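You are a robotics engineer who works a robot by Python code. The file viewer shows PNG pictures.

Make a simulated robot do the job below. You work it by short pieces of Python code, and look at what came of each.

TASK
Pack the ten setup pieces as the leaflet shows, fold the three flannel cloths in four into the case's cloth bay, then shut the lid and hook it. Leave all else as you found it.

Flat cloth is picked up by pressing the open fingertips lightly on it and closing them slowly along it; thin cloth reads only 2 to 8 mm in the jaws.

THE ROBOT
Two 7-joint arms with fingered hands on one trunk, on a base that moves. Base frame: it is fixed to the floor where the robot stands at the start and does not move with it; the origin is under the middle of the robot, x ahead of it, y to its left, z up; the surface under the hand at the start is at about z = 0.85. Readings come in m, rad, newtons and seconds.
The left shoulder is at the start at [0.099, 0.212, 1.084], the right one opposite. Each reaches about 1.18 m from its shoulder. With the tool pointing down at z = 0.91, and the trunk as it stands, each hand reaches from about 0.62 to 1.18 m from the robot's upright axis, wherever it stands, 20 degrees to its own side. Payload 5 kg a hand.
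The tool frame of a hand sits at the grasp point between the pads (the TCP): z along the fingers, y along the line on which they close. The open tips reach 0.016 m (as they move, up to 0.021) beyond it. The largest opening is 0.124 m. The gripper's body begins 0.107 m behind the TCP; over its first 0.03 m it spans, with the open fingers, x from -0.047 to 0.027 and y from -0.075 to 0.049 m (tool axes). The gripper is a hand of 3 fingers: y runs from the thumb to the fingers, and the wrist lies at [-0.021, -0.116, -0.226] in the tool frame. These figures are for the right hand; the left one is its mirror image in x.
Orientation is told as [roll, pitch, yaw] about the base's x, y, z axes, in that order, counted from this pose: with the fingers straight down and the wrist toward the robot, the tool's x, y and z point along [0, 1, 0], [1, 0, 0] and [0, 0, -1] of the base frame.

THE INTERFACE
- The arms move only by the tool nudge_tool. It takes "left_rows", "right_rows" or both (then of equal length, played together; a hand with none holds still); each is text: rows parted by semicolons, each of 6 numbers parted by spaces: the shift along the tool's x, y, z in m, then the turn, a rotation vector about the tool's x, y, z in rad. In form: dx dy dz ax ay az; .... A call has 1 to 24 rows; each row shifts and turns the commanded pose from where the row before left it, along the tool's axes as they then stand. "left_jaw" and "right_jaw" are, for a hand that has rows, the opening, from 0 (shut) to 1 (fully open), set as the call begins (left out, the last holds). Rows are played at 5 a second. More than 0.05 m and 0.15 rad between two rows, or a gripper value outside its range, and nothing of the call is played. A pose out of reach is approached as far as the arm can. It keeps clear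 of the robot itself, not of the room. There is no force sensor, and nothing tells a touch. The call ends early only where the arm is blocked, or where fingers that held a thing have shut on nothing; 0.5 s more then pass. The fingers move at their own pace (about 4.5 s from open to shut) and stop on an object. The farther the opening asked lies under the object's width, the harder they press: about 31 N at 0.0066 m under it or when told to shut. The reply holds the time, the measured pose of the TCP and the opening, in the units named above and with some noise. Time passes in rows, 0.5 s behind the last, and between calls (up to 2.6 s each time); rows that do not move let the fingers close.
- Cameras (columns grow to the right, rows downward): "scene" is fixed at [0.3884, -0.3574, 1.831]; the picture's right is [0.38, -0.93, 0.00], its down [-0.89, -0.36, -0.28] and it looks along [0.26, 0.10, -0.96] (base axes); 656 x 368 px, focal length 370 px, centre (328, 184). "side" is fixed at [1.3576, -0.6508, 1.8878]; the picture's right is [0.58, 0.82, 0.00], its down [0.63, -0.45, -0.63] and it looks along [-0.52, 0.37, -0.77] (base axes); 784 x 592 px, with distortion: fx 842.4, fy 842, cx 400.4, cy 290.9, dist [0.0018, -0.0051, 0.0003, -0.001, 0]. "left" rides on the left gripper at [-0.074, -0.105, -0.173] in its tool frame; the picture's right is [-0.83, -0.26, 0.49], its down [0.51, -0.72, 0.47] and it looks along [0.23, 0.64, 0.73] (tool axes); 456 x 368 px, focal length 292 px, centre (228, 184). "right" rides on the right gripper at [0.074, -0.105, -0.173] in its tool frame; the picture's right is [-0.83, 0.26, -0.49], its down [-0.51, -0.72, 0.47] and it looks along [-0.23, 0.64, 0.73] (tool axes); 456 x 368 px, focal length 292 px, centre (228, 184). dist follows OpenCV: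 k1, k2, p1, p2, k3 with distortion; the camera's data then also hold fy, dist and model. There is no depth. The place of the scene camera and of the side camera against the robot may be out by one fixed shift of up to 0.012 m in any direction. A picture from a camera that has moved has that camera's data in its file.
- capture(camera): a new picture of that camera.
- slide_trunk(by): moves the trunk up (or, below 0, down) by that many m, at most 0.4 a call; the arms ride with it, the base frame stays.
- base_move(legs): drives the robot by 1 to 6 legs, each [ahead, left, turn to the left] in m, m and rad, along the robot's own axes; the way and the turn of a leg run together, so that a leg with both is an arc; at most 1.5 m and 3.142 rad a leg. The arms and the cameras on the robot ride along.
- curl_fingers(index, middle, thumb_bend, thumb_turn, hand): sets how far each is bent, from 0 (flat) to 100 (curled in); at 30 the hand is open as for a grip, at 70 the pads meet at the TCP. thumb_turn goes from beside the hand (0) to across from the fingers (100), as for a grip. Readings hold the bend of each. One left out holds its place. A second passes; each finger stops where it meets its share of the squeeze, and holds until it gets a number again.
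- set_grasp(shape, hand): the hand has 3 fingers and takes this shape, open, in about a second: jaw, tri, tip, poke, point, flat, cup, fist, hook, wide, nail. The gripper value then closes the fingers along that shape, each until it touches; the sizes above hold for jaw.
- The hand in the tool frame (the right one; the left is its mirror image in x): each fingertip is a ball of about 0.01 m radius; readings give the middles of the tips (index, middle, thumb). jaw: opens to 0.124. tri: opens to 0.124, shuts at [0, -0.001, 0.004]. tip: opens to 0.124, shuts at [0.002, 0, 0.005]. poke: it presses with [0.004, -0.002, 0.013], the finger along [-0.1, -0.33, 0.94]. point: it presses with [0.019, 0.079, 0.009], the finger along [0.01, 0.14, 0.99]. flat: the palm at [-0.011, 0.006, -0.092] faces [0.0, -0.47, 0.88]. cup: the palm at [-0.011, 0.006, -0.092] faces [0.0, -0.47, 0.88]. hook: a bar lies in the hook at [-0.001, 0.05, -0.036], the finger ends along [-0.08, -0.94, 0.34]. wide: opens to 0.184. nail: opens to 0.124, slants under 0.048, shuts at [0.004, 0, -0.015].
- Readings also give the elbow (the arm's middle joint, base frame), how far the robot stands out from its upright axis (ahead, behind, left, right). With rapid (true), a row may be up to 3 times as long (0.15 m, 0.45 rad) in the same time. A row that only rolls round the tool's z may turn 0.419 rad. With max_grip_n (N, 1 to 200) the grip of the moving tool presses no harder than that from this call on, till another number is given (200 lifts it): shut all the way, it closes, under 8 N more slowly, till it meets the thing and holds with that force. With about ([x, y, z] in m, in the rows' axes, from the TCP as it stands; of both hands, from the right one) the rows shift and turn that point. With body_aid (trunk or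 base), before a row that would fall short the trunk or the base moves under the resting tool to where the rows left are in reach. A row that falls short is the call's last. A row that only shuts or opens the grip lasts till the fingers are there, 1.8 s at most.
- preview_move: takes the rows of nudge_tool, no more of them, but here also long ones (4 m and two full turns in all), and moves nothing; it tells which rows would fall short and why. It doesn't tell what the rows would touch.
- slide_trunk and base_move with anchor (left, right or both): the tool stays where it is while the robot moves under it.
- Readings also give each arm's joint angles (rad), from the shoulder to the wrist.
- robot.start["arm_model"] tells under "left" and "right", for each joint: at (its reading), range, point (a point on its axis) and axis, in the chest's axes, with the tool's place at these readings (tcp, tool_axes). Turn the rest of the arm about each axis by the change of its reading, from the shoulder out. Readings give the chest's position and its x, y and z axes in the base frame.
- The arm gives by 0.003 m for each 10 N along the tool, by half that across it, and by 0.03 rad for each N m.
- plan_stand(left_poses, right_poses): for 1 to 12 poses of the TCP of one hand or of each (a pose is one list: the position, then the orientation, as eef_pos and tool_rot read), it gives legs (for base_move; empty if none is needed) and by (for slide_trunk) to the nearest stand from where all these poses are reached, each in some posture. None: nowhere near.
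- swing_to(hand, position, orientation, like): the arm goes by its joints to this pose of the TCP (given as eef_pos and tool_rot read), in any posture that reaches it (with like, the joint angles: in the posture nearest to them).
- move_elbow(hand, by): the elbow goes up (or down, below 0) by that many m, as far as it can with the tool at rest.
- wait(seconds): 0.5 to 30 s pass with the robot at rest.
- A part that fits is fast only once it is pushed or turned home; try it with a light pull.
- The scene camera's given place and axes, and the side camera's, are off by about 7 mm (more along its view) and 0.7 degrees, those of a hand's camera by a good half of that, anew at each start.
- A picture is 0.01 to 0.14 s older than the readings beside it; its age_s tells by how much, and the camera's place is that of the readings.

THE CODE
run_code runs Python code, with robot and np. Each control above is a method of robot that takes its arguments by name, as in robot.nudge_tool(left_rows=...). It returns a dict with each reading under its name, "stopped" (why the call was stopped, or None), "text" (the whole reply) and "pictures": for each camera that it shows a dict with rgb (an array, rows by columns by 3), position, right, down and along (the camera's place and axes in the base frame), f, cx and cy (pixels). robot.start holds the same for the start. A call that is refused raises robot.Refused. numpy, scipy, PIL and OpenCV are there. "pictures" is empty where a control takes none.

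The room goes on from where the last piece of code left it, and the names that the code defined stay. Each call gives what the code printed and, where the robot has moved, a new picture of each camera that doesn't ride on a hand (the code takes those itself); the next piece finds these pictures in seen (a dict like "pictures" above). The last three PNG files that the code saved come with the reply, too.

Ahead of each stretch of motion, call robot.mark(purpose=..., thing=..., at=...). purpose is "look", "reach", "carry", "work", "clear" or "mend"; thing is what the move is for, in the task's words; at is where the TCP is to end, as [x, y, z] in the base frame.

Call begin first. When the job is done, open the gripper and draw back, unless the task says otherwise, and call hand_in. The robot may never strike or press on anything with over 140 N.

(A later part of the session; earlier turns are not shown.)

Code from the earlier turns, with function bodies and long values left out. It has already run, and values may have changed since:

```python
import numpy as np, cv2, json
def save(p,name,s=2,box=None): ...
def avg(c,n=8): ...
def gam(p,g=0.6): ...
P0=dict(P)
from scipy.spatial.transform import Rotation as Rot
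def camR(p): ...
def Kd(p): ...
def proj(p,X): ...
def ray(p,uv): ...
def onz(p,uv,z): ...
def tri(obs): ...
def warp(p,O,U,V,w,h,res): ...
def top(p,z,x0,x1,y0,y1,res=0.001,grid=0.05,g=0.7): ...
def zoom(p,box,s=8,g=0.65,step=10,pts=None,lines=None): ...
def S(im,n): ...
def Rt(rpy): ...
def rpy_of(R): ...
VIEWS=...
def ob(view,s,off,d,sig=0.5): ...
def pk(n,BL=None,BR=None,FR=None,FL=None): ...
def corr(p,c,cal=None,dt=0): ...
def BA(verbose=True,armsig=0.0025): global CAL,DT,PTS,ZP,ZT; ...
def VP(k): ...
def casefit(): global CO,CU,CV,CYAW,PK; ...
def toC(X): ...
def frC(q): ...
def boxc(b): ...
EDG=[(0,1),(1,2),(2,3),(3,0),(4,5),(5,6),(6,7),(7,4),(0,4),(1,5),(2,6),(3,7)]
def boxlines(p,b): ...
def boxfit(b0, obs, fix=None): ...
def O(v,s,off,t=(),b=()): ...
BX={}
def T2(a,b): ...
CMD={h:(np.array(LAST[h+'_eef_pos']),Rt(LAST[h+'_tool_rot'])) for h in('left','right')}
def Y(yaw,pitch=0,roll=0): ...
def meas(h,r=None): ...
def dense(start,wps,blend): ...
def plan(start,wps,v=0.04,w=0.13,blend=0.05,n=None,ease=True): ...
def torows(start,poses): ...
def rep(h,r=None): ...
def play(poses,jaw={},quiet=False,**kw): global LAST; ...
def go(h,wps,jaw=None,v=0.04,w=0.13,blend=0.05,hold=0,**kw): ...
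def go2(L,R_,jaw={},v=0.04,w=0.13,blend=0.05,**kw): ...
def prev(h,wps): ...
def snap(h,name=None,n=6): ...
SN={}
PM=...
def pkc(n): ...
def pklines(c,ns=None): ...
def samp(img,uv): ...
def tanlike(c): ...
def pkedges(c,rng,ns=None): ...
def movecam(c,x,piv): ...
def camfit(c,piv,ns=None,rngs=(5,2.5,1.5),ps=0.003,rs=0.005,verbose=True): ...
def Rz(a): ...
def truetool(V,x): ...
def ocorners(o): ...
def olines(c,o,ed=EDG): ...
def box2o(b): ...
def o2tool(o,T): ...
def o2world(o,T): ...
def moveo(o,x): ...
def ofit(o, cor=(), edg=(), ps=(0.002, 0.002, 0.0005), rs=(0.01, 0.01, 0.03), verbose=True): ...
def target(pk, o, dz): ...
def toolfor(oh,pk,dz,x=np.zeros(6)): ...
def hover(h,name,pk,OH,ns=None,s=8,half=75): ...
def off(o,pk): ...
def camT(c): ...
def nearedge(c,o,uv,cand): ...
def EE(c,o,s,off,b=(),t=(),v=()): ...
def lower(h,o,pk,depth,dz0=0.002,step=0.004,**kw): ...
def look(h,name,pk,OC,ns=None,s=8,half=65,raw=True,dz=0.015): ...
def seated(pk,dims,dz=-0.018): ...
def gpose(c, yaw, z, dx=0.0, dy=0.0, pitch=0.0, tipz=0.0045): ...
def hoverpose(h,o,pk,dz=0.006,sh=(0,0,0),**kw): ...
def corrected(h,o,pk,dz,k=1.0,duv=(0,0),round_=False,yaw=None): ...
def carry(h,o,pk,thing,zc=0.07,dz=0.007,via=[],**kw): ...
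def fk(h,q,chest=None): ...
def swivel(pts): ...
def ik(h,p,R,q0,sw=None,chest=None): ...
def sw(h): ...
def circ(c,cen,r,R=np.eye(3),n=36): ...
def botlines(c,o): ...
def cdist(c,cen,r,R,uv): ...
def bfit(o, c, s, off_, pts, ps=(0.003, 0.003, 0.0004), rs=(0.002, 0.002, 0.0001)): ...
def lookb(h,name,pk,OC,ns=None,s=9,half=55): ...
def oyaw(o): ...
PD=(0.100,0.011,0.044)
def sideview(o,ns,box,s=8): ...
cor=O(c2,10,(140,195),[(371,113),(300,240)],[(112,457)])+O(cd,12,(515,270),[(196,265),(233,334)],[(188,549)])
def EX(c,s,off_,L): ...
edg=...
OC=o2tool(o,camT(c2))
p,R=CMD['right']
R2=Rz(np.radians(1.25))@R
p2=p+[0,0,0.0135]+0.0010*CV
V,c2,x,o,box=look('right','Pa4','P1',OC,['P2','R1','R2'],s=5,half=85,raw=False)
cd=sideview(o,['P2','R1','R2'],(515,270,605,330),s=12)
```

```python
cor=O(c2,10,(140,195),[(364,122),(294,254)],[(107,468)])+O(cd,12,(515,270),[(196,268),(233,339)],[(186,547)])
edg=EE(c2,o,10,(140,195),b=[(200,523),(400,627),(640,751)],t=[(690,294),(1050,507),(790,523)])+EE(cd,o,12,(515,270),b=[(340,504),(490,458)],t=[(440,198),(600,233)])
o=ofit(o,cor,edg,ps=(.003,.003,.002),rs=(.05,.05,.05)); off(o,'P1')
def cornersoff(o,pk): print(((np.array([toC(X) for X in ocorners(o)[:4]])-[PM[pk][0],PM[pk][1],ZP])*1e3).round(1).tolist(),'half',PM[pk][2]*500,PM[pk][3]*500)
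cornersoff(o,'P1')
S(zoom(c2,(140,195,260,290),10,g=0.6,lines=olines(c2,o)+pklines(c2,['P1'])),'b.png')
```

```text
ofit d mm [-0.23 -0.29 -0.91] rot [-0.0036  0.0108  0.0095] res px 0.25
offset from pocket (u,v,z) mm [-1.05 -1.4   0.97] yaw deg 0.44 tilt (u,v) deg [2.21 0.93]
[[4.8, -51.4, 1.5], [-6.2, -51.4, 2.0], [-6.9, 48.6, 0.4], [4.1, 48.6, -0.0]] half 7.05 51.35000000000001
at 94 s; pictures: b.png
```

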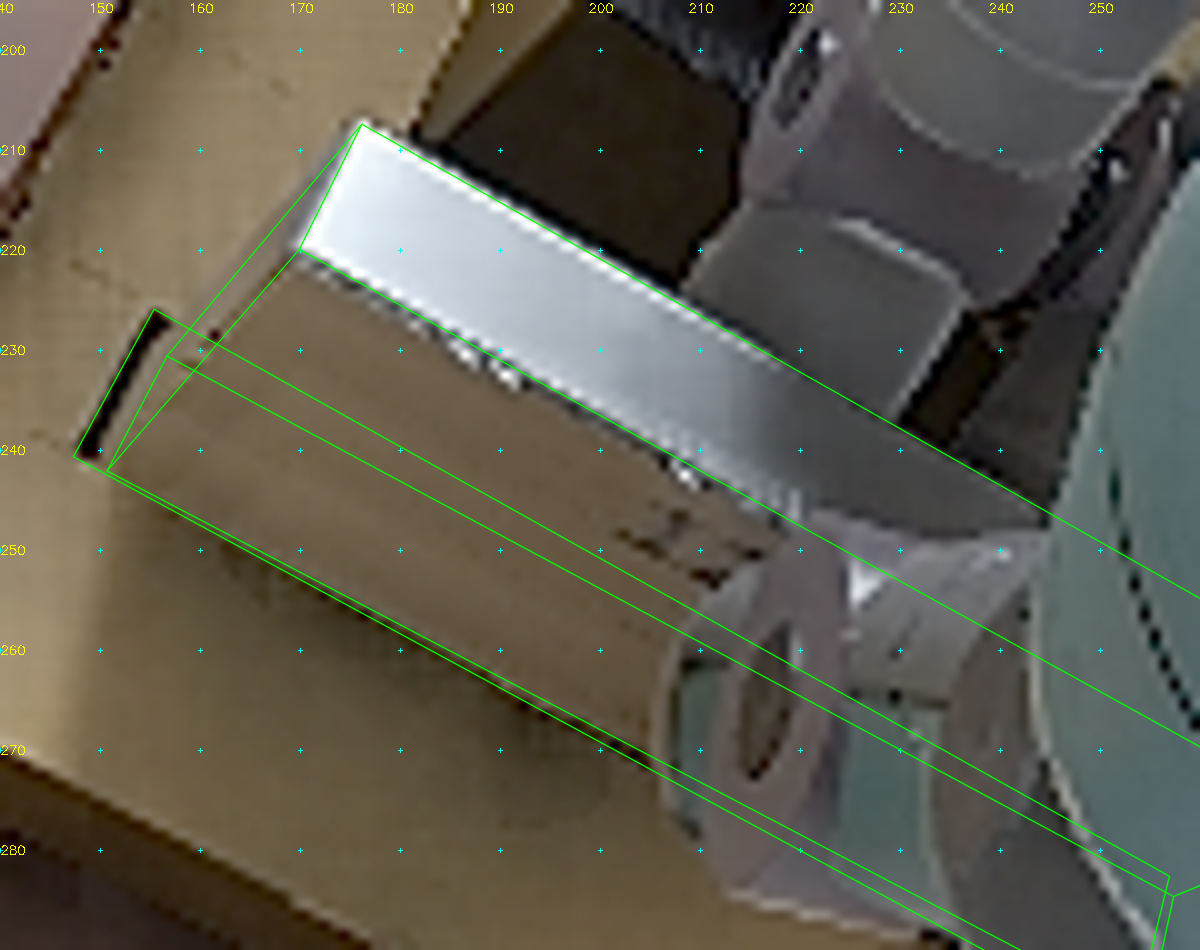

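```python
def lower(h,o,pk,depth,dz0=0.003,step=0.003,**kw):
    p,R=corrected(h,o,pk,dz0,**kw); n=int(np.ceil((depth+dz0)/step))
    return play({h:[(p,R),(p-[0,0,0.0005],R)]+[(p-[0,0,0.0005+(depth+dz0-0.0005)*(i+1)/n],R) for i in range(n)]})
OC=o2tool(o,camT(c2))
robot.mark(purpose='carry',thing='near parallel',at=[0.848,0.011,0.904])
lower('right',o,'P1',0.007,dz0=0.001,k=0.7,duv=(0,-0.0002))
V,c2,x,o,box=look('right','Pa5','P1',OC,['P2','R1','R2'],s=5,half=85,raw=False)
```

```text
right pos [0.8474 0.0111 0.9141] rpy [0.0, 0.009, -0.225] err mm [-0.6 -0.6  4.4] rot err [-0.008 -0.006  0.005] gap 0.0078 tips [[0.0087, 0.0118, 0.0052], [-0.0156, 0.0117, 0.0041], [-0.0011, -0.0142, 0.0036]] q [1.742, 0.38, -1.201, 1.599, 0.62, -1.623, 1.253] elb [0.512, -0.3581, 1.0511]
camfit n 223 inl 223 med 0.07 shift mm [0.59 2.28 1.55] rot [ 0.0023 -0.0027  0.0014] bias -0.21 sd [0.22 0.12 0.43 2.09 4.63 0.73]
box (120, 174, 290, 344)
offset from pocket (u,v,z) mm [-0.6  -0.06 -0.77] yaw deg 0.47 tilt (u,v) deg [0.33 0.39]
at 95 s; pictures: scene, side, b.png
```

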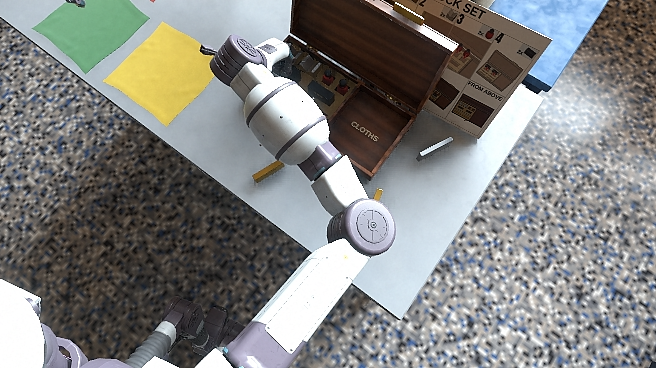

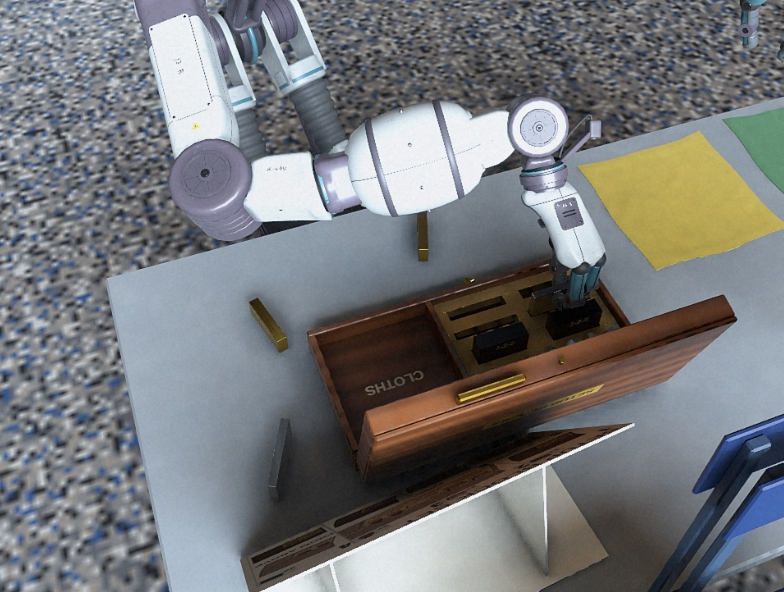

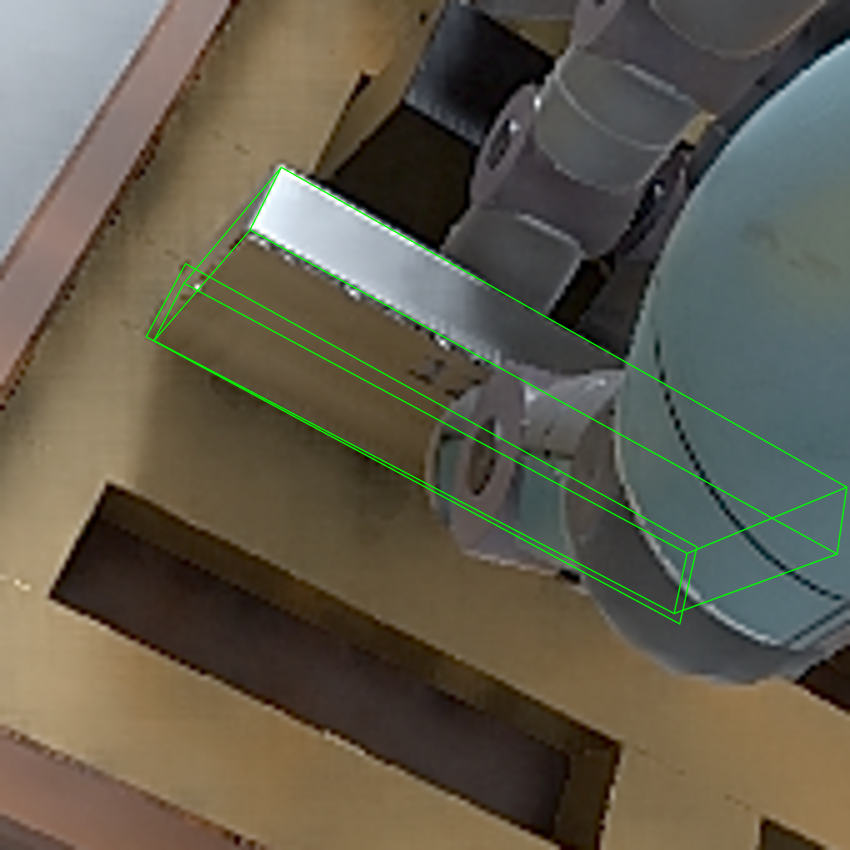

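```python
S(zoom(c2,(140,195,260,290),10,g=0.6),'a.png')
cd=corr(avg('side',20),'side'); cd,_,_=camfit(cd,frC([0,0.1,ZP]),['P2','R1','R2'],rs=0.0001,ps=0.001)
S(np.hstack([zoom(cd,(518,285,558,325),20,g=0.45,step=5),zoom(cd,(518,285,558,325),20,g=0.45,lines=pklines(cd,['P1'])+olines(cd,o),step=0)]),'b.png')
c0=corr(P0['side'],'side'); c0,_,_=camfit(c0,frC([0,0.1,ZP]),['P1','P2','R1','R2'],rs=0.0001,ps=0.001)
S(zoom(c0,(518,285,598,325),14,g=0.45,lines=pklines(c0,['P1']),step=0),'c.png')
```

```text
camfit n 113 inl 113 med 0.07 shift mm [ 0.09 -0.19  0.15] rot [0. 0. 0.] bias -0.14 sd [0.44 0.46 0.78 0.1  0.1  0.1 ]
camfit n 220 inl 219 med 0.07 shift mm [ 0.09 -0.22  0.17] rot [0. 0. 0.] bias -0.12 sd [0.39 0.45 0.73 0.1  0.1  0.1 ]
at 95 s; pictures: a.png, b.png, c.png
```

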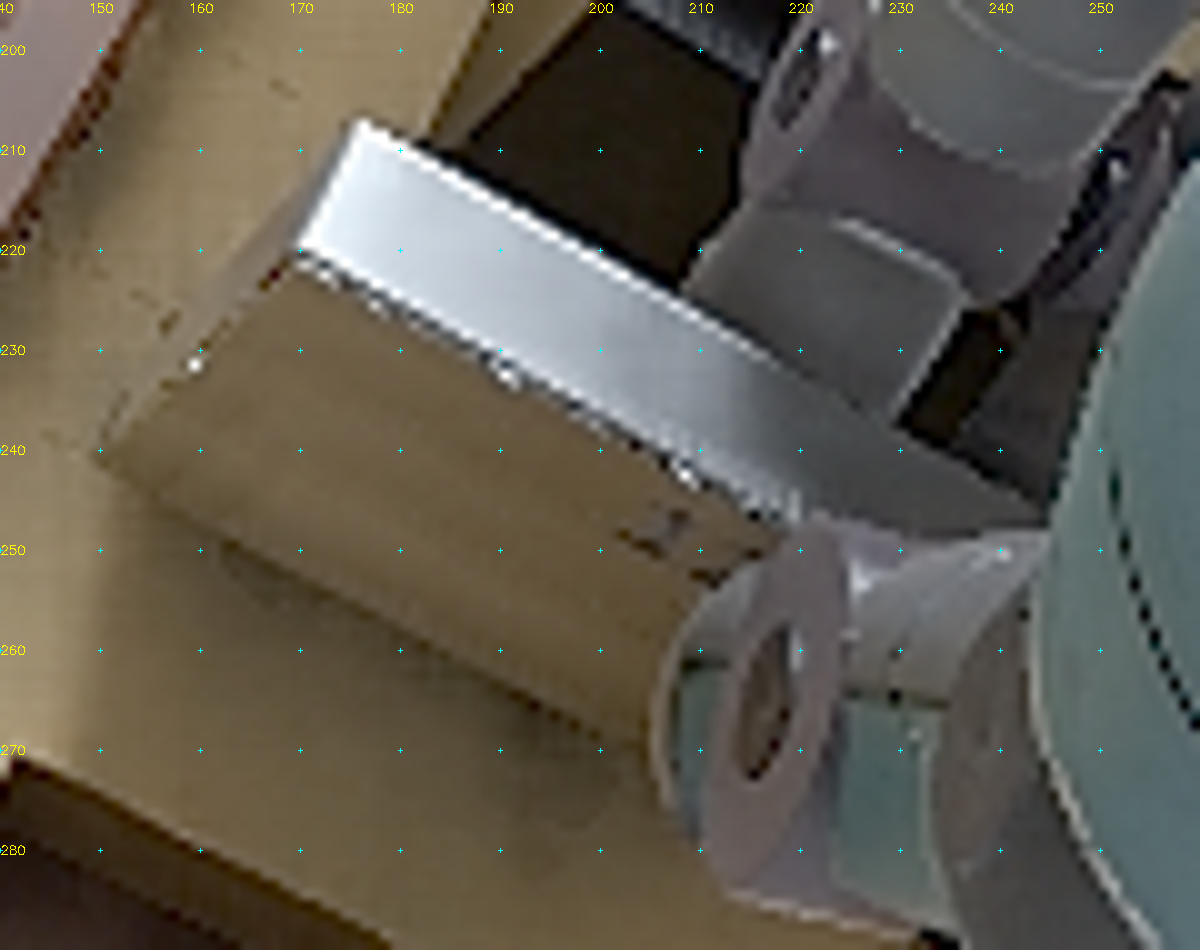

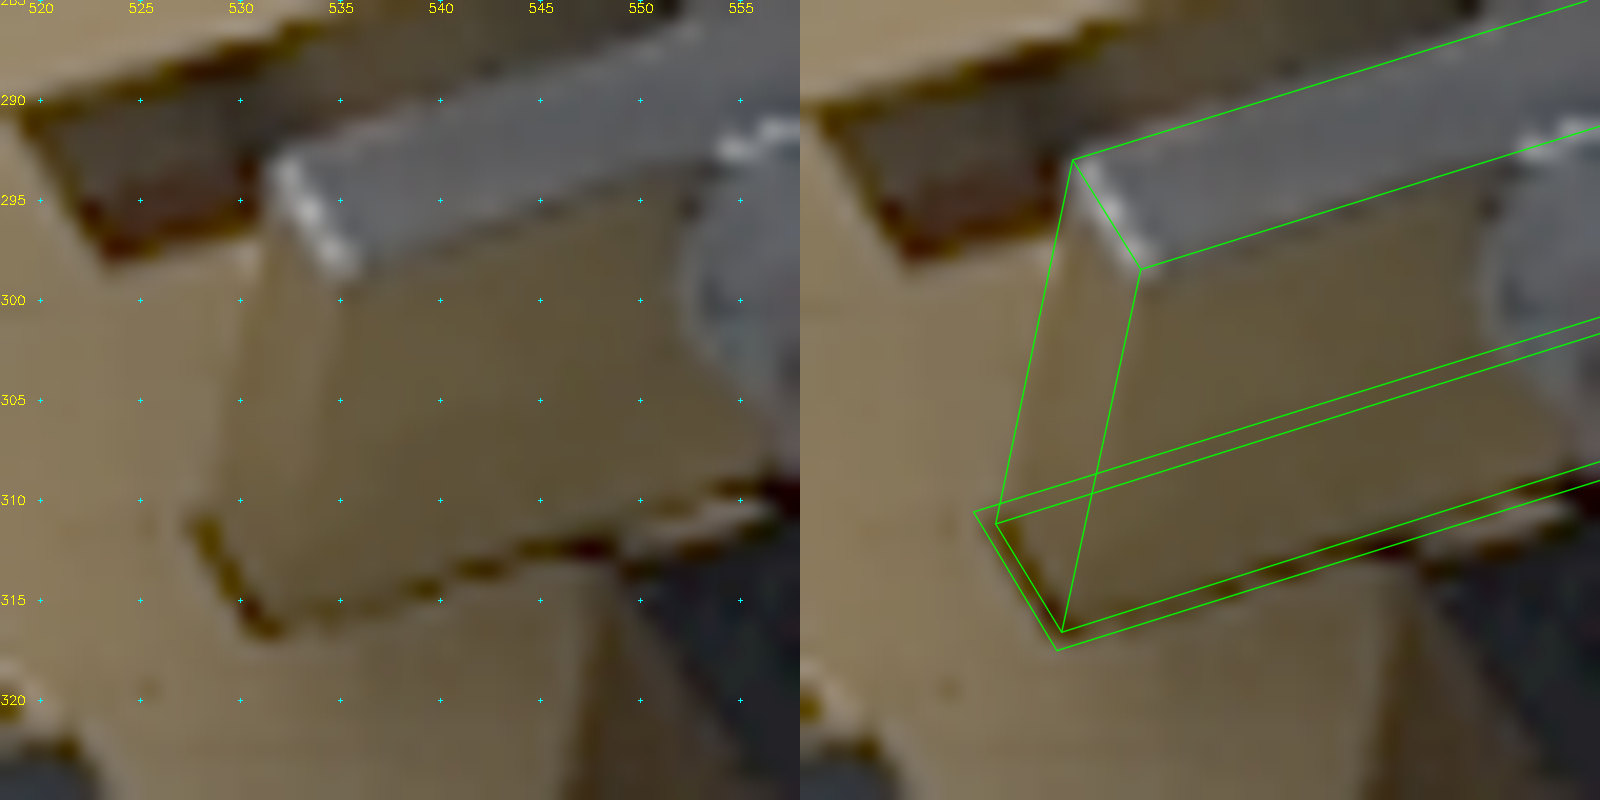

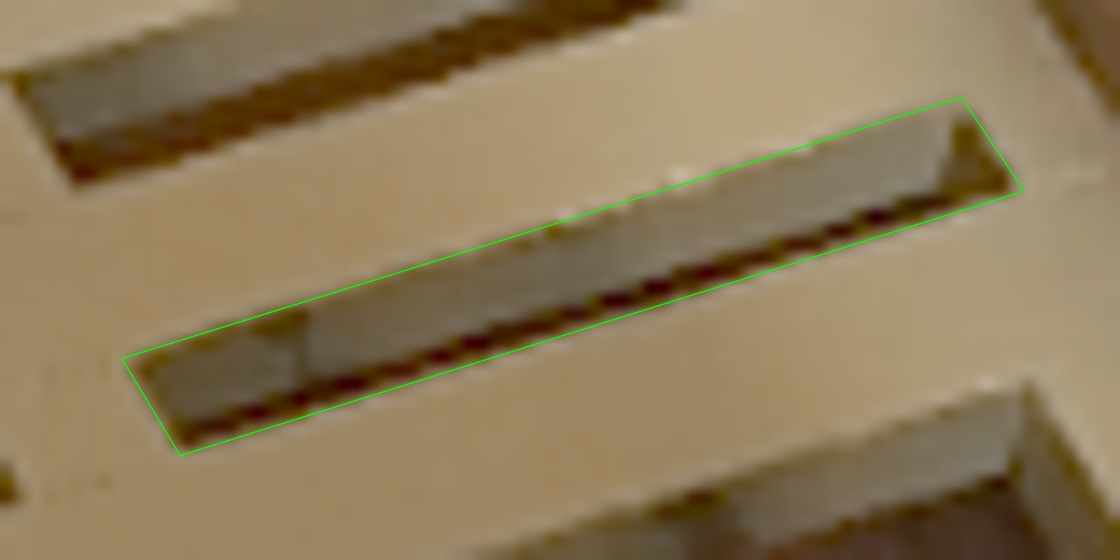

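```python
p,R=CMD['right']; R2=Rz(np.radians(-0.45))@R
robot.mark(purpose='mend',thing='near parallel',at=[0.848,0.011,0.909])
q=p+[0,0,0.0025]-0.0003*CV
play({'right':[(q+0.0004*CU,R2),(q+0.0010*CU,R2),(q+0.0016*CU,R2),(q+0.0016*CU,R2),(q+0.0010*CU-[0,0,0.003],R2)]})
V,c2,x,o,box=look('right','Pa6','P1',OC,['P2','R1','R2'],s=5,half=85,raw=False)
```

```text
right pos [0.8479 0.011  0.914 ] rpy [-0.002, 0.011, -0.234] err mm [-0.9 -0.2  4.8] rot err [-0.01  -0.004  0.004] gap 0.0078 tips [[0.0087, 0.0118, 0.0052], [-0.0156, 0.0117, 0.0041], [-0.0011, -0.0142, 0.0036]] q [1.74, 0.377, -1.199, 1.593, 0.618, -1.628, 1.257] elb [0.513, -0.3569, 1.051]
camfit n 222 inl 220 med 0.07 shift mm [0.96 2.36 1.29] rot [ 0.0013 -0.0011  0.0012] bias -0.19 sd [0.19 0.12 0.4  1.99 3.96 0.71]
box (120, 174, 290, 344)
offset from pocket (u,v,z) mm [ 0.13  0.16 -0.91] yaw deg -0.01 tilt (u,v) deg [0.52 0.5 ]
at 97 s; pictures: scene, side, b.png
```

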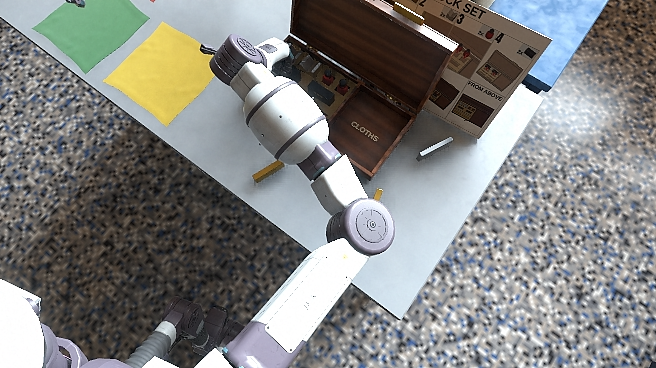

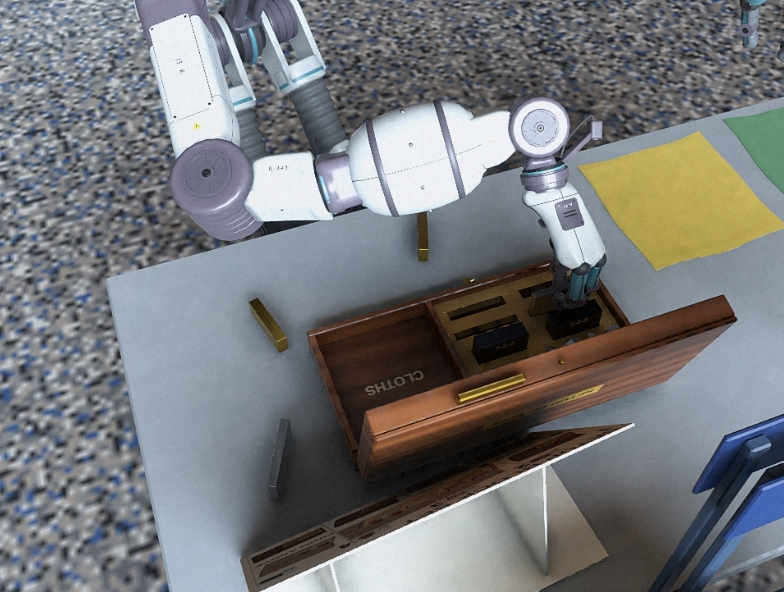

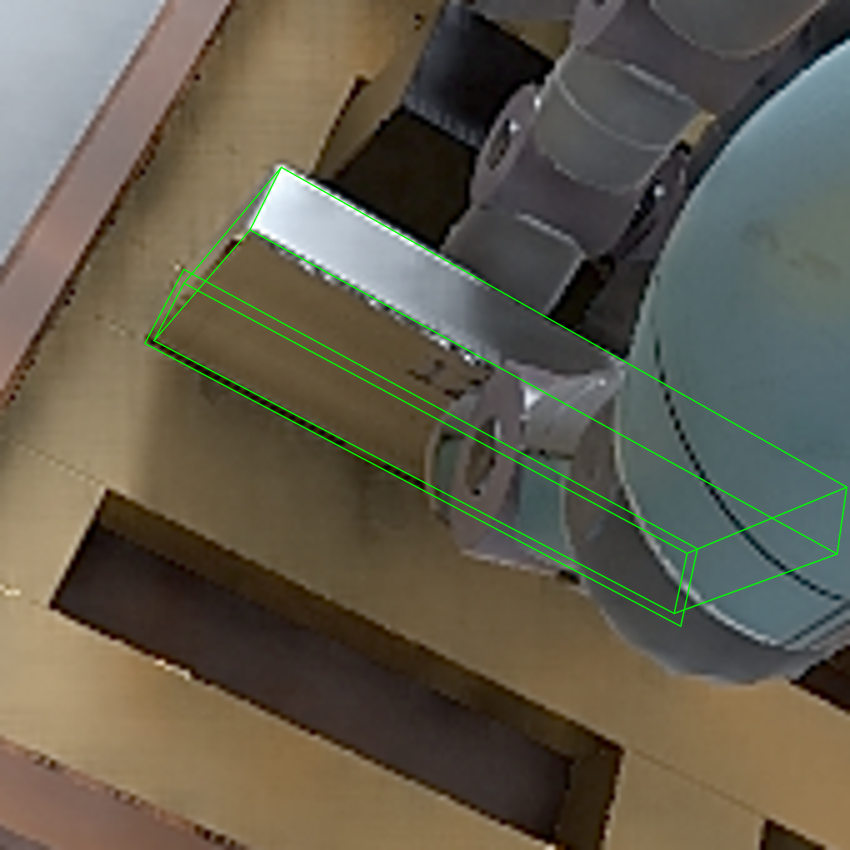

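```python
A=[]
for nm in ['Pa3','Pa4','Pa5','Pa6']:
    A.append(zoom(SN[nm]['p'],(143,218,173,252),12,g=0.6,step=5))
S(np.hstack(A),'a.png')
cd=corr(avg('side',20),'side'); cd,_,_=camfit(cd,frC([0,0.1,ZP]),['P2','R1','R2'],rs=0.0001,ps=0.001)
S(np.hstack([zoom(cd,(518,285,558,325),18,g=0.45,step=5),zoom(cd,(570,280,610,320),18,g=0.45,step=5)]),'b.png')
```

```text
camfit n 114 inl 113 med 0.08 shift mm [ 0.08 -0.19  0.13] rot [0. 0. 0.] bias -0.14 sd [0.44 0.45 0.78 0.1  0.1  0.1 ]
at 97 s; pictures: a.png, b.png
```

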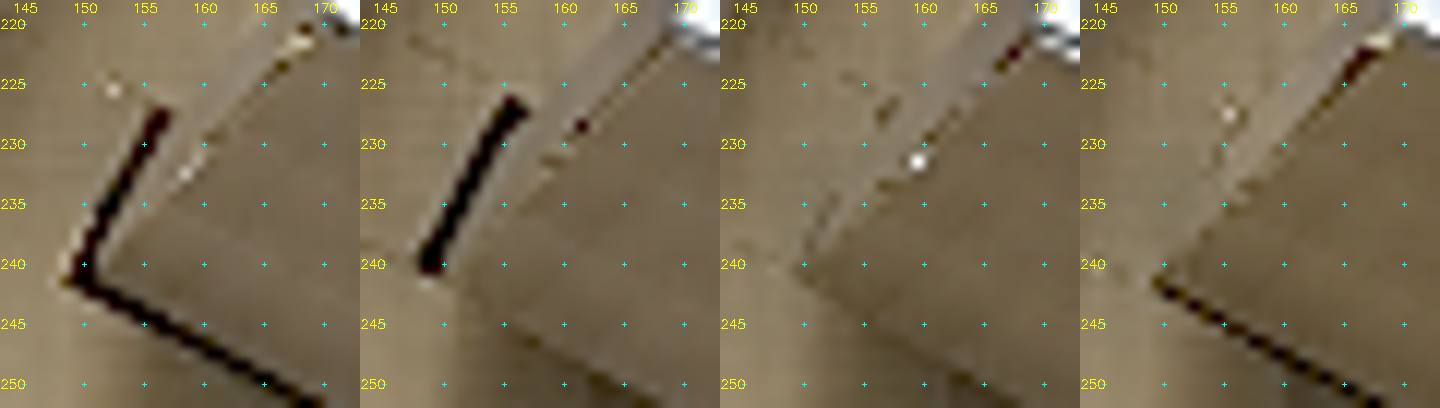

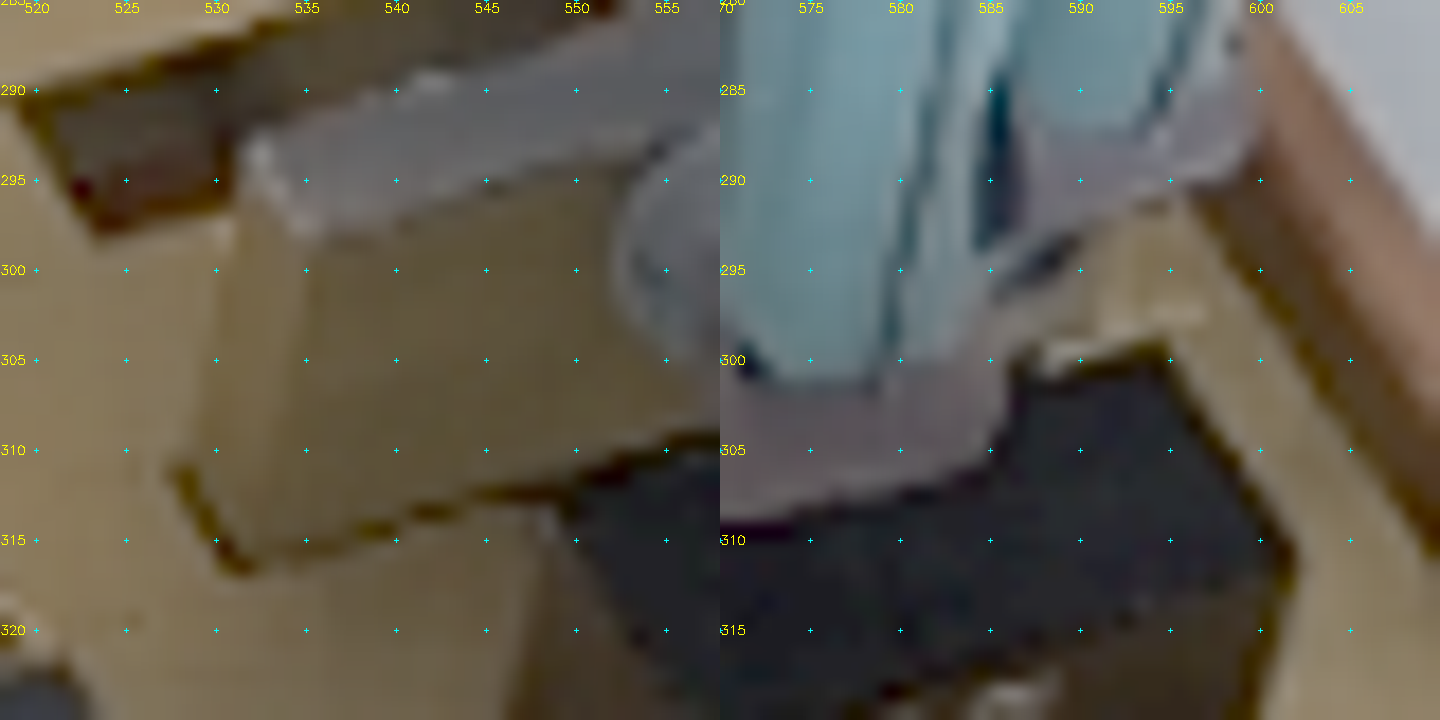

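```python
p,R=CMD['right']
q=p+[0,0,0.003]-0.0002*CU
play({'right':[(q-0.0004*CV,R),(q-0.0008*CV,R),(q-0.0012*CV,R),(q-0.0015*CV,R),(q-0.0011*CV-[0,0,0.003],R)]})
V,c2,x,o,box=look('right','Pa7','P1',OC,['P2','R1','R2'],s=5,half=85,raw=False)
```

```text
right pos [0.8476 0.0101 0.9142] rpy [-0.002, 0.009, -0.234] err mm [-0.8 -0.1  5. ] rot err [-0.01  -0.006  0.004] gap 0.0078 tips [[0.0087, 0.0118, 0.0052], [-0.0156, 0.0117, 0.0041], [0.0002, -0.0137, 0.003]] q [1.751, 0.382, -1.21, 1.597, 0.627, -1.625, 1.264] elb [0.513, -0.359, 1.0531]
camfit n 225 inl 223 med 0.07 shift mm [1.06 2.24 0.94] rot [-0.0008 -0.0015  0.0007] bias -0.19 sd [0.19 0.12 0.4  1.95 4.05 0.69]
box (120, 174, 290, 344)
offset from pocket (u,v,z) mm [ 0.09 -0.97 -1.36] yaw deg -0.0 tilt (u,v) deg [0.35 0.65]
at 98 s; pictures: scene, side, b.png
```

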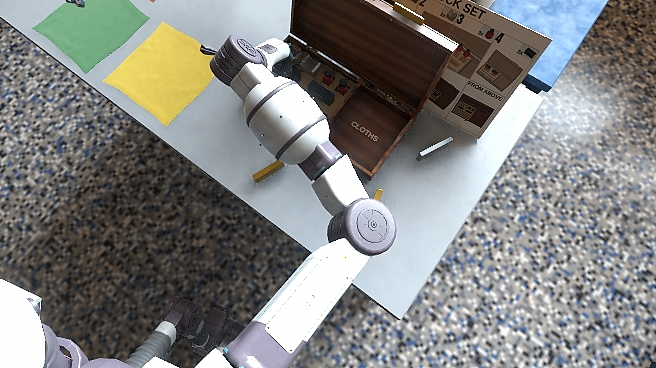

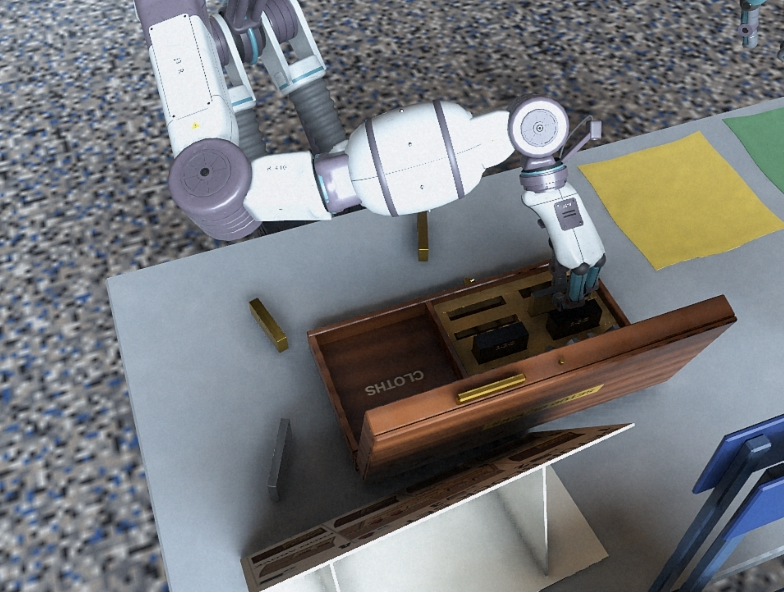

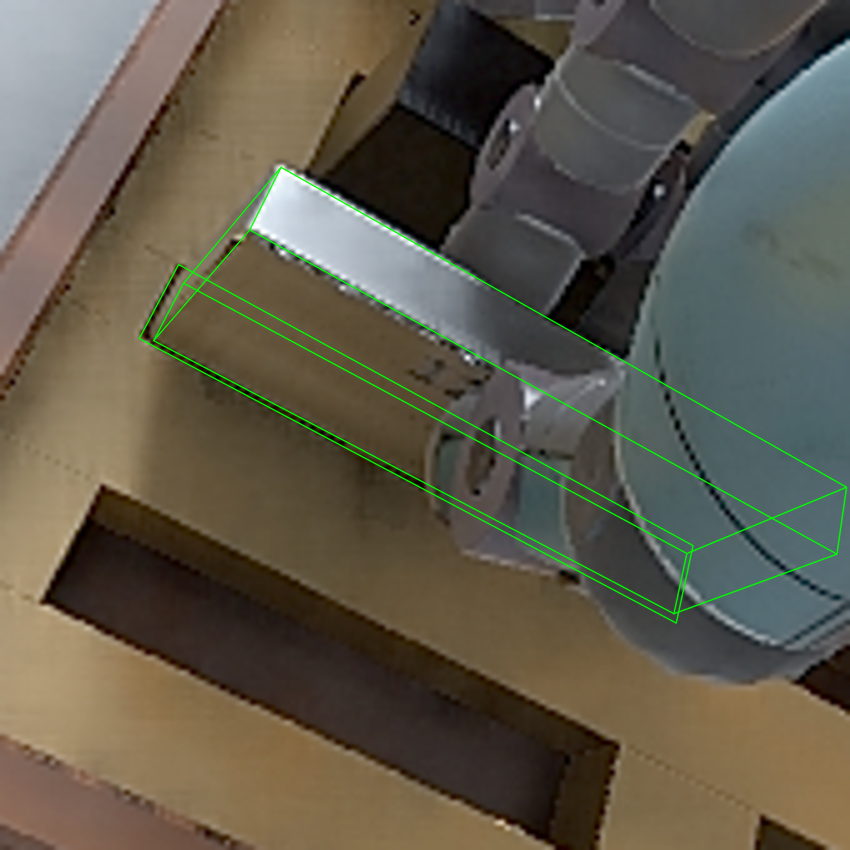

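```python
def ontoolx(V,c,uv,x):
    v=V['R'].T@ray(c,uv)[0]; o_=V['R'].T@(c['position']-V['tcp']); return o_+v*(x-o_[0])/v[0]
V=SN['Pa7']; c=corr(V['p'],'right')
for xx in(0.018,0.021,0.024): print('index DIP',ontoolx(V,c,(221.3,201.8),xx).round(4),'thumb IP',ontoolx(V,c,(216.5,265.5),xx-0.007).round(4))
cd=corr(avg('side',20),'side'); cd,_,_=camfit(cd,frC([0,0.1,ZP]),['P2','R1','R2'],rs=0.0001,ps=0.001)
T=truetool(V,x)
print(proj(cd,T[0]+V['tips']@T[1].T))
S(np.hstack([zoom(cd,(518,285,558,325),18,g=0.45,step=5),zoom(cd,(545,255,605,315),12,g=0.45,step=5,pts=proj(cd,T[0]+V['tips']@T[1].T))]),'b.png')
cs=corr(avg('scene'),'scene')
Vv=SN['Va0']; c0=corr(Vv['p'],'left'); print('gap 66 left', ontoolx(Vv,c0,(219.5,174),-0.021).round(4),ontoolx(Vv,c0,(245.3,302.5),-0.014).round(4),Vv['tips'])
Vv=VIEWS['L0']; c0=corr(Vv['p'],'left'); print('open left', ontoolx(Vv,c0,(214,155),-0.021).round(4),ontoolx(Vv,c0,(256,327.5),-0.014).round(4))
```

```text
index DIP [ 0.018   0.0282 -0.0061] thumb IP [ 0.011  -0.0253 -0.0176]
index DIP [ 0.021   0.0209 -0.0154] thumb IP [ 0.014  -0.0291 -0.0254]
index DIP [ 0.024   0.0136 -0.0248] thumb IP [ 0.017  -0.033  -0.0331]
camfit n 113 inl 113 med 0.08 shift mm [ 0.09 -0.19  0.14] rot [0. 0. 0.] bias -0.13 sd [0.44 0.46 0.78 0.1  0.1  0.1 ]
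[[573.17712037 293.03960554]
 [558.80853163 297.21815954]
 [560.10449655 281.3648133 ]]
gap 66 left [-0.021   0.0398 -0.0179] [-0.014  -0.0547 -0.0251] [[-0.0085  0.0435  0.0051]
 [ 0.0148  0.0426  0.0051]
 [-0.0005 -0.0437  0.003 ]]
open left [-0.021   0.0583 -0.0206] [-0.014  -0.0668 -0.0256]
at 98 s; pictures: b.png
```

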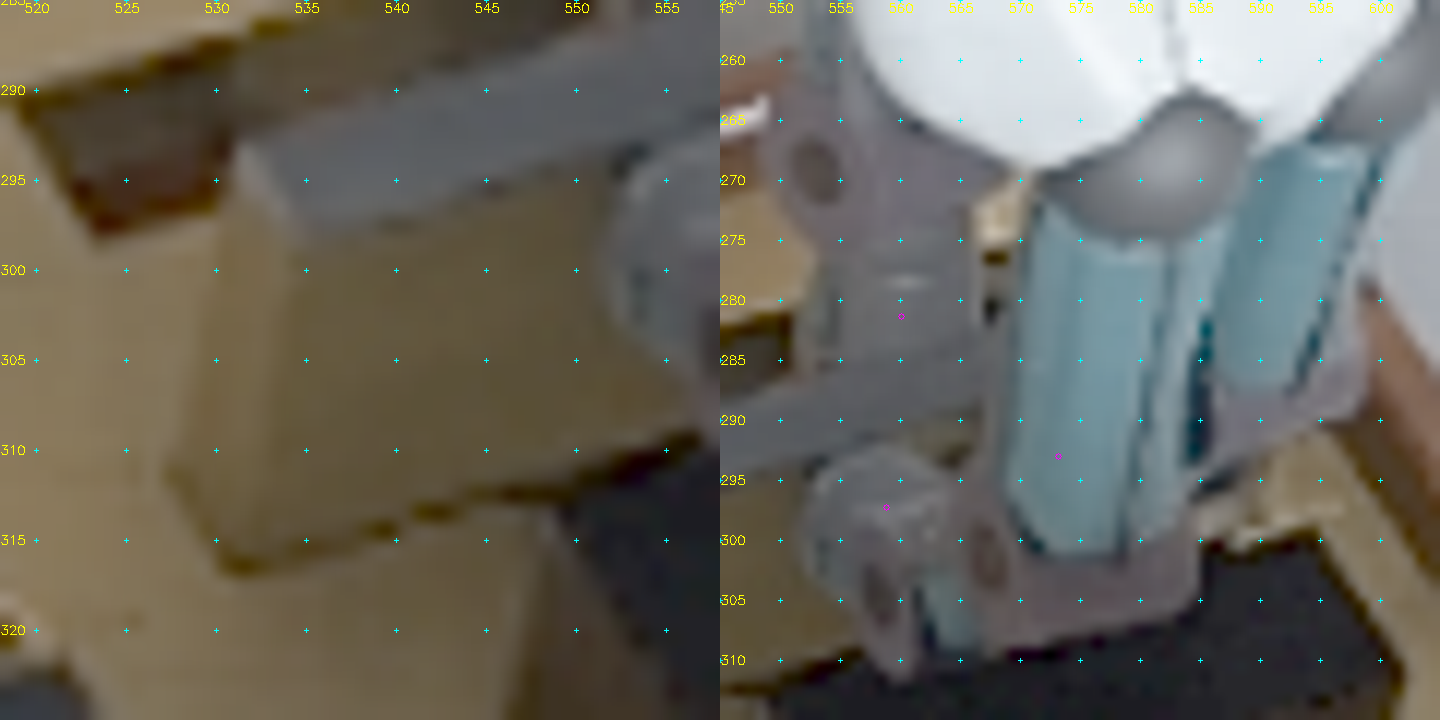

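```python
p,R=CMD['right']; foot=p+[0,0,-0.040]
robot.mark(purpose='carry',thing='near parallel',at=[0.845,0.011,0.910])
ps=[]
for a,dz in [(0.02,0.002),(0.04,0.0015),(0.06,0.001),(0.06,0.0)]:
    D=Rot.from_rotvec(-a*CV).as_matrix(); ps.append((foot+D@(p-foot)+[0,0,dz]+0.0003*CV-0.0004*CU,D@R))
play({'right':ps})
V,c2,x,o,box=look('right','Pa8','P1',OC,['P2','R1','R2'],s=5,half=85,raw=False)
```

```text
right pos [0.8451 0.0103 0.9119] rpy [0.0, -0.054, -0.237] err mm [-0.6 -0.9  2.7] rot err [-0.009 -0.009  0.001] gap 0.0078 tips [[0.0087, 0.0118, 0.0052], [-0.0156, 0.0117, 0.0041], [0.0002, -0.0137, 0.003]] q [1.74, 0.394, -1.229, 1.642, 0.56, -1.62, 1.3] elb [0.5101, -0.3639, 1.0488]
camfit n 227 inl 226 med 0.1 shift mm [1.25 2.15 0.87] rot [-0.0005 -0.0011  0.0004] bias -0.25 sd [0.18 0.12 0.38 1.99 3.68 0.84]
box (120, 173, 290, 343)
offset from pocket (u,v,z) mm [ 0.64 -1.26 -3.3 ] yaw deg -0.26 tilt (u,v) deg [-3.24  0.45]
at 99 s; pictures: scene, side, b.png
```

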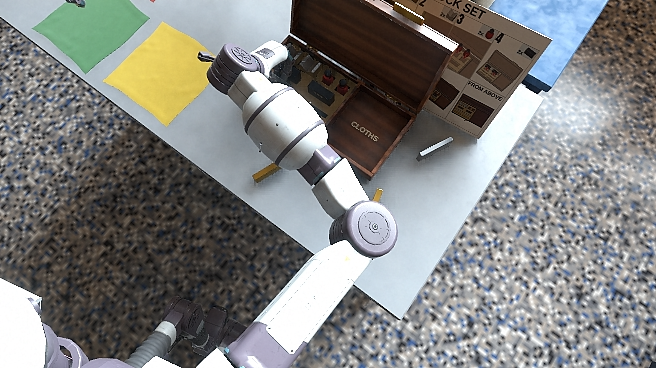

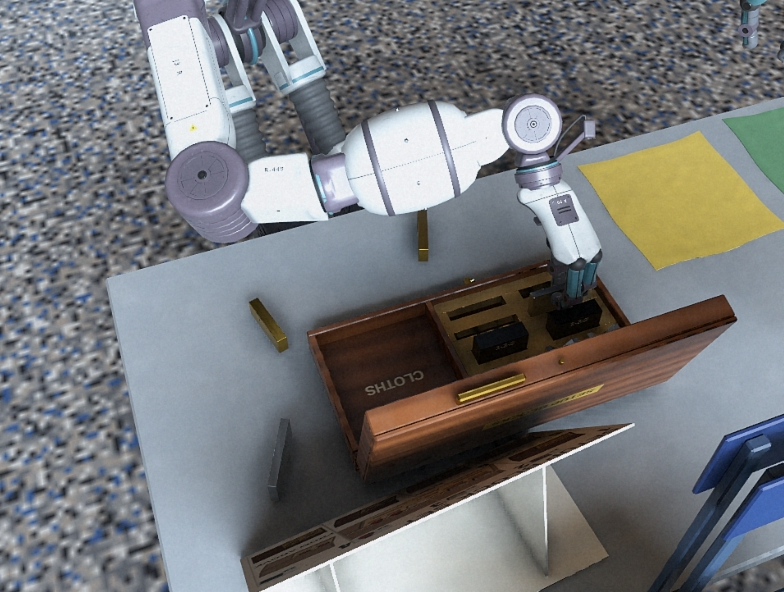

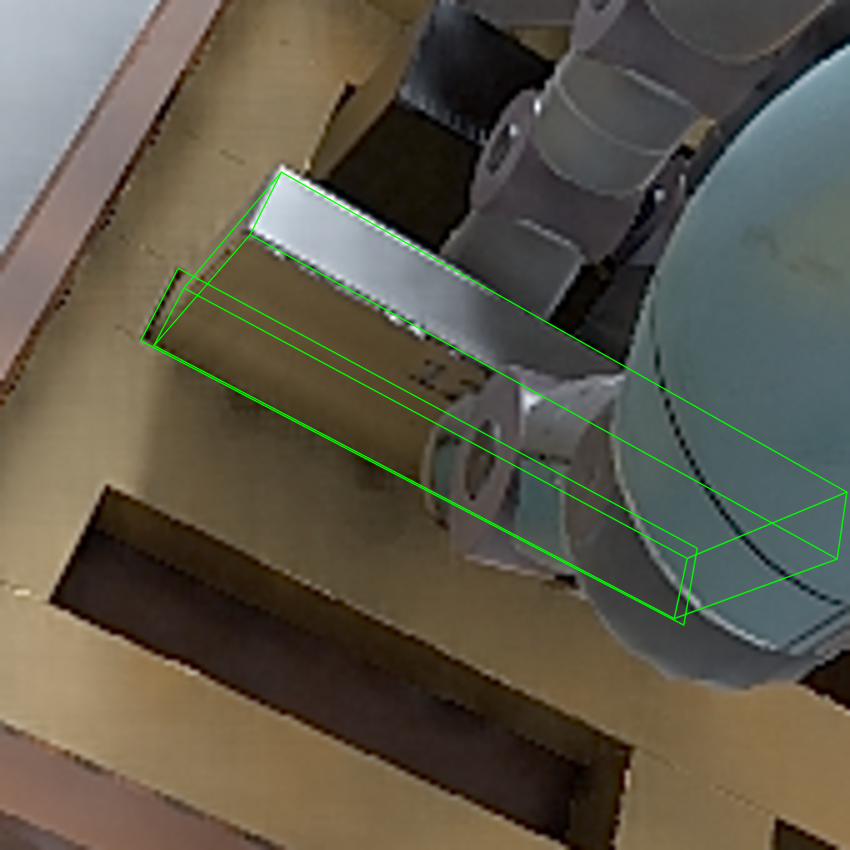

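```python
p,R=CMD['right']
robot.mark(purpose='clear',thing='near parallel',at=[0.845,0.011,0.95])
play({'right':[(p+[0,0,0.001],R),(p+[0,0,0.002],R),(p+[0,0,0.003],R),(p+[0,0,0.004],R)]},{'right':0.020})
V=snap('right','Pa9'); c2,x,E=camfit(corr(V['p'],'right'),V['tcp'],['P2','R1','R2'])
S(zoom(c2,(120,170,290,340),5,lines=olines(c2,seated('P1',PD,-0.016),EDG[4:8]),step=0),'b.png')
```

```text
right pos [0.8436 0.011  0.9136] rpy [0.002, -0.051, -0.24] err mm [-2.1 -0.2  0.4] rot err [-0.006 -0.007 -0.002] gap 0.0213 tips [[0.0088, 0.02, 0.0057], [-0.0149, 0.0204, 0.0048], [-0.0001, -0.0203, 0.0038]] q [1.74, 0.393, -1.225, 1.644, 0.564, -1.627, 1.302] elb [0.5101, -0.3639, 1.0488]
camfit n 219 inl 216 med 0.08 shift mm [1.05 2.15 0.74] rot [-0.0014 -0.0006  0.0006] bias -0.2 sd [0.19 0.12 0.39 2.11 3.63 0.88]
at 101 s; pictures: scene, side, b.png
```

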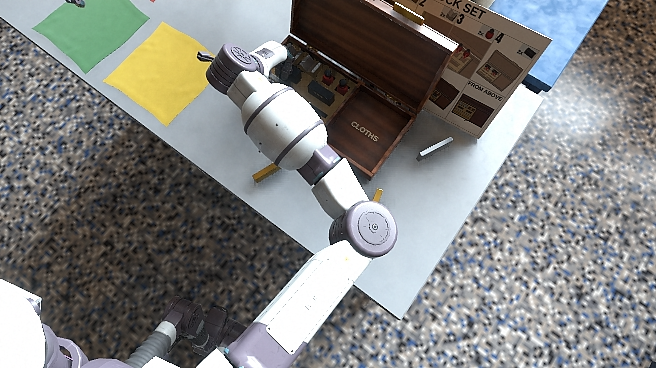

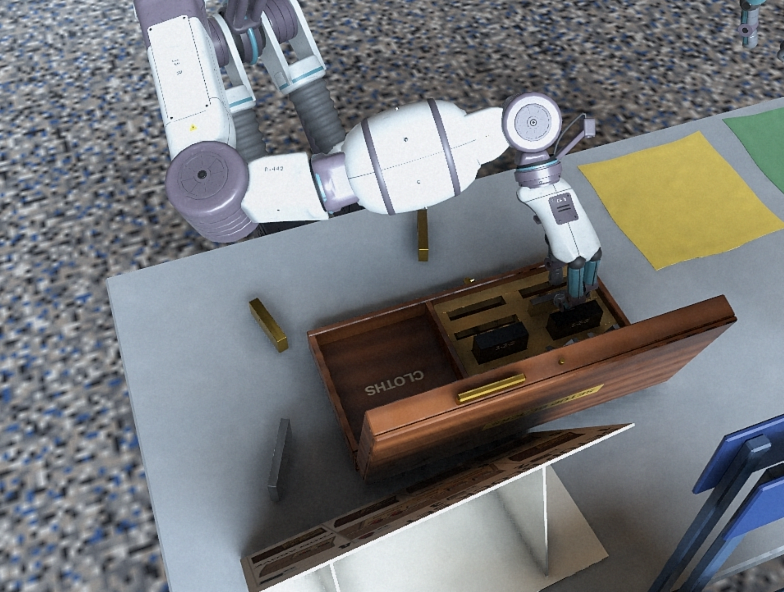

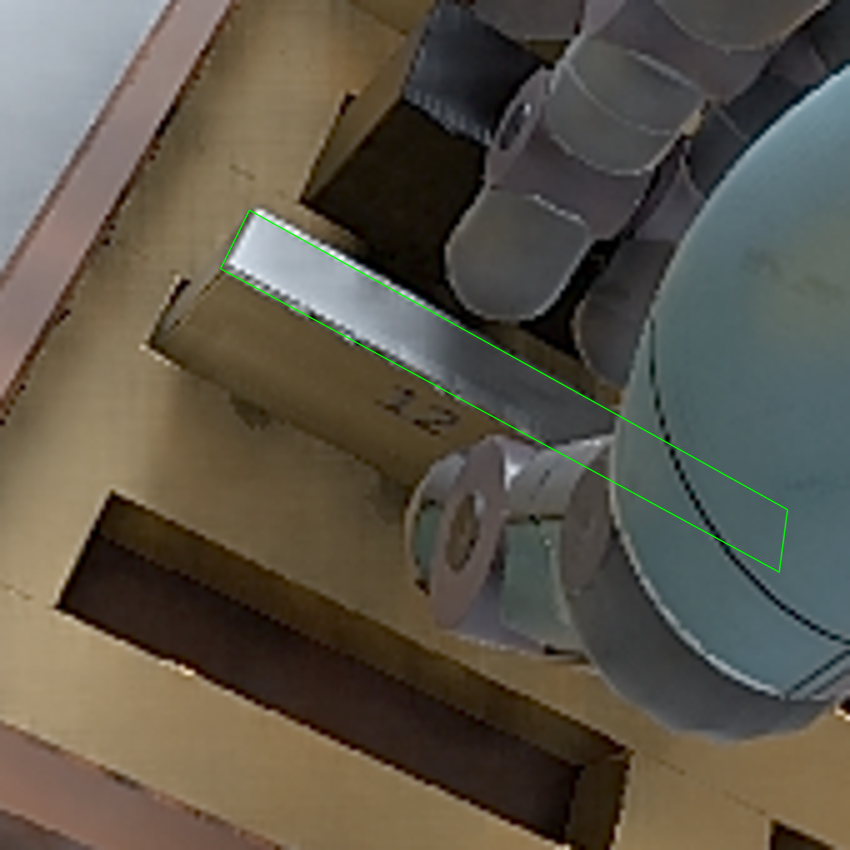

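```python
PD=(0.100,0.012,0.044)
p,R=CMD['right']
pg,Rg=gpose(BX['Pb'],BX['Pb'][2]+np.pi/2,ZT+0.037,-0.003,0.0,pitch=-0.22)
W=[(p+[-0.004,0,0.06],R),((0.78,-0.33,0.985),Y(0.6,-0.18)),(pg+[0,0,0.075],Rg),(pg+[0,0,0.035],Rg)]
print(prev('right',W+[(pg,Rg)])[:100])
robot.mark(purpose='reach',thing='far parallel',at=[float(a) for a in pg])
go('right',W,jaw=0.032,blend=0.05); print(sw('right'))
V=snap('right','Pb0'); c=corr(V['p'],'right')
o=box2o(np.r_[BX['Pb'][:3],PD])
S(zoom(c,(110,170,270,330),6,lines=olines(c,o)),'a.png')
```

```text
every row is in reach
right fingertips at the last pose, as now bent (base frame): [[0.833, -0.446, 
right pos [ 0.826  -0.4667  0.925 ] rpy [-0.002, -0.218, 0.862] err mm [-0.6 -0.1  1.6] rot err [-0.003 -0.    -0.002] gap 0.0327 tips [[0.0098, 0.0264, 0.0048], [-0.0163, 0.0263, 0.0046], [0.0003, -0.0259, 0.0036]] q [1.545, 1.107, -0.911, 1.332, 1.929, -1.04, -0.878] elb [0.295, -0.6269, 1.0899]
-1.305707964407936
at 105 s; pictures: scene, side, a.png
```

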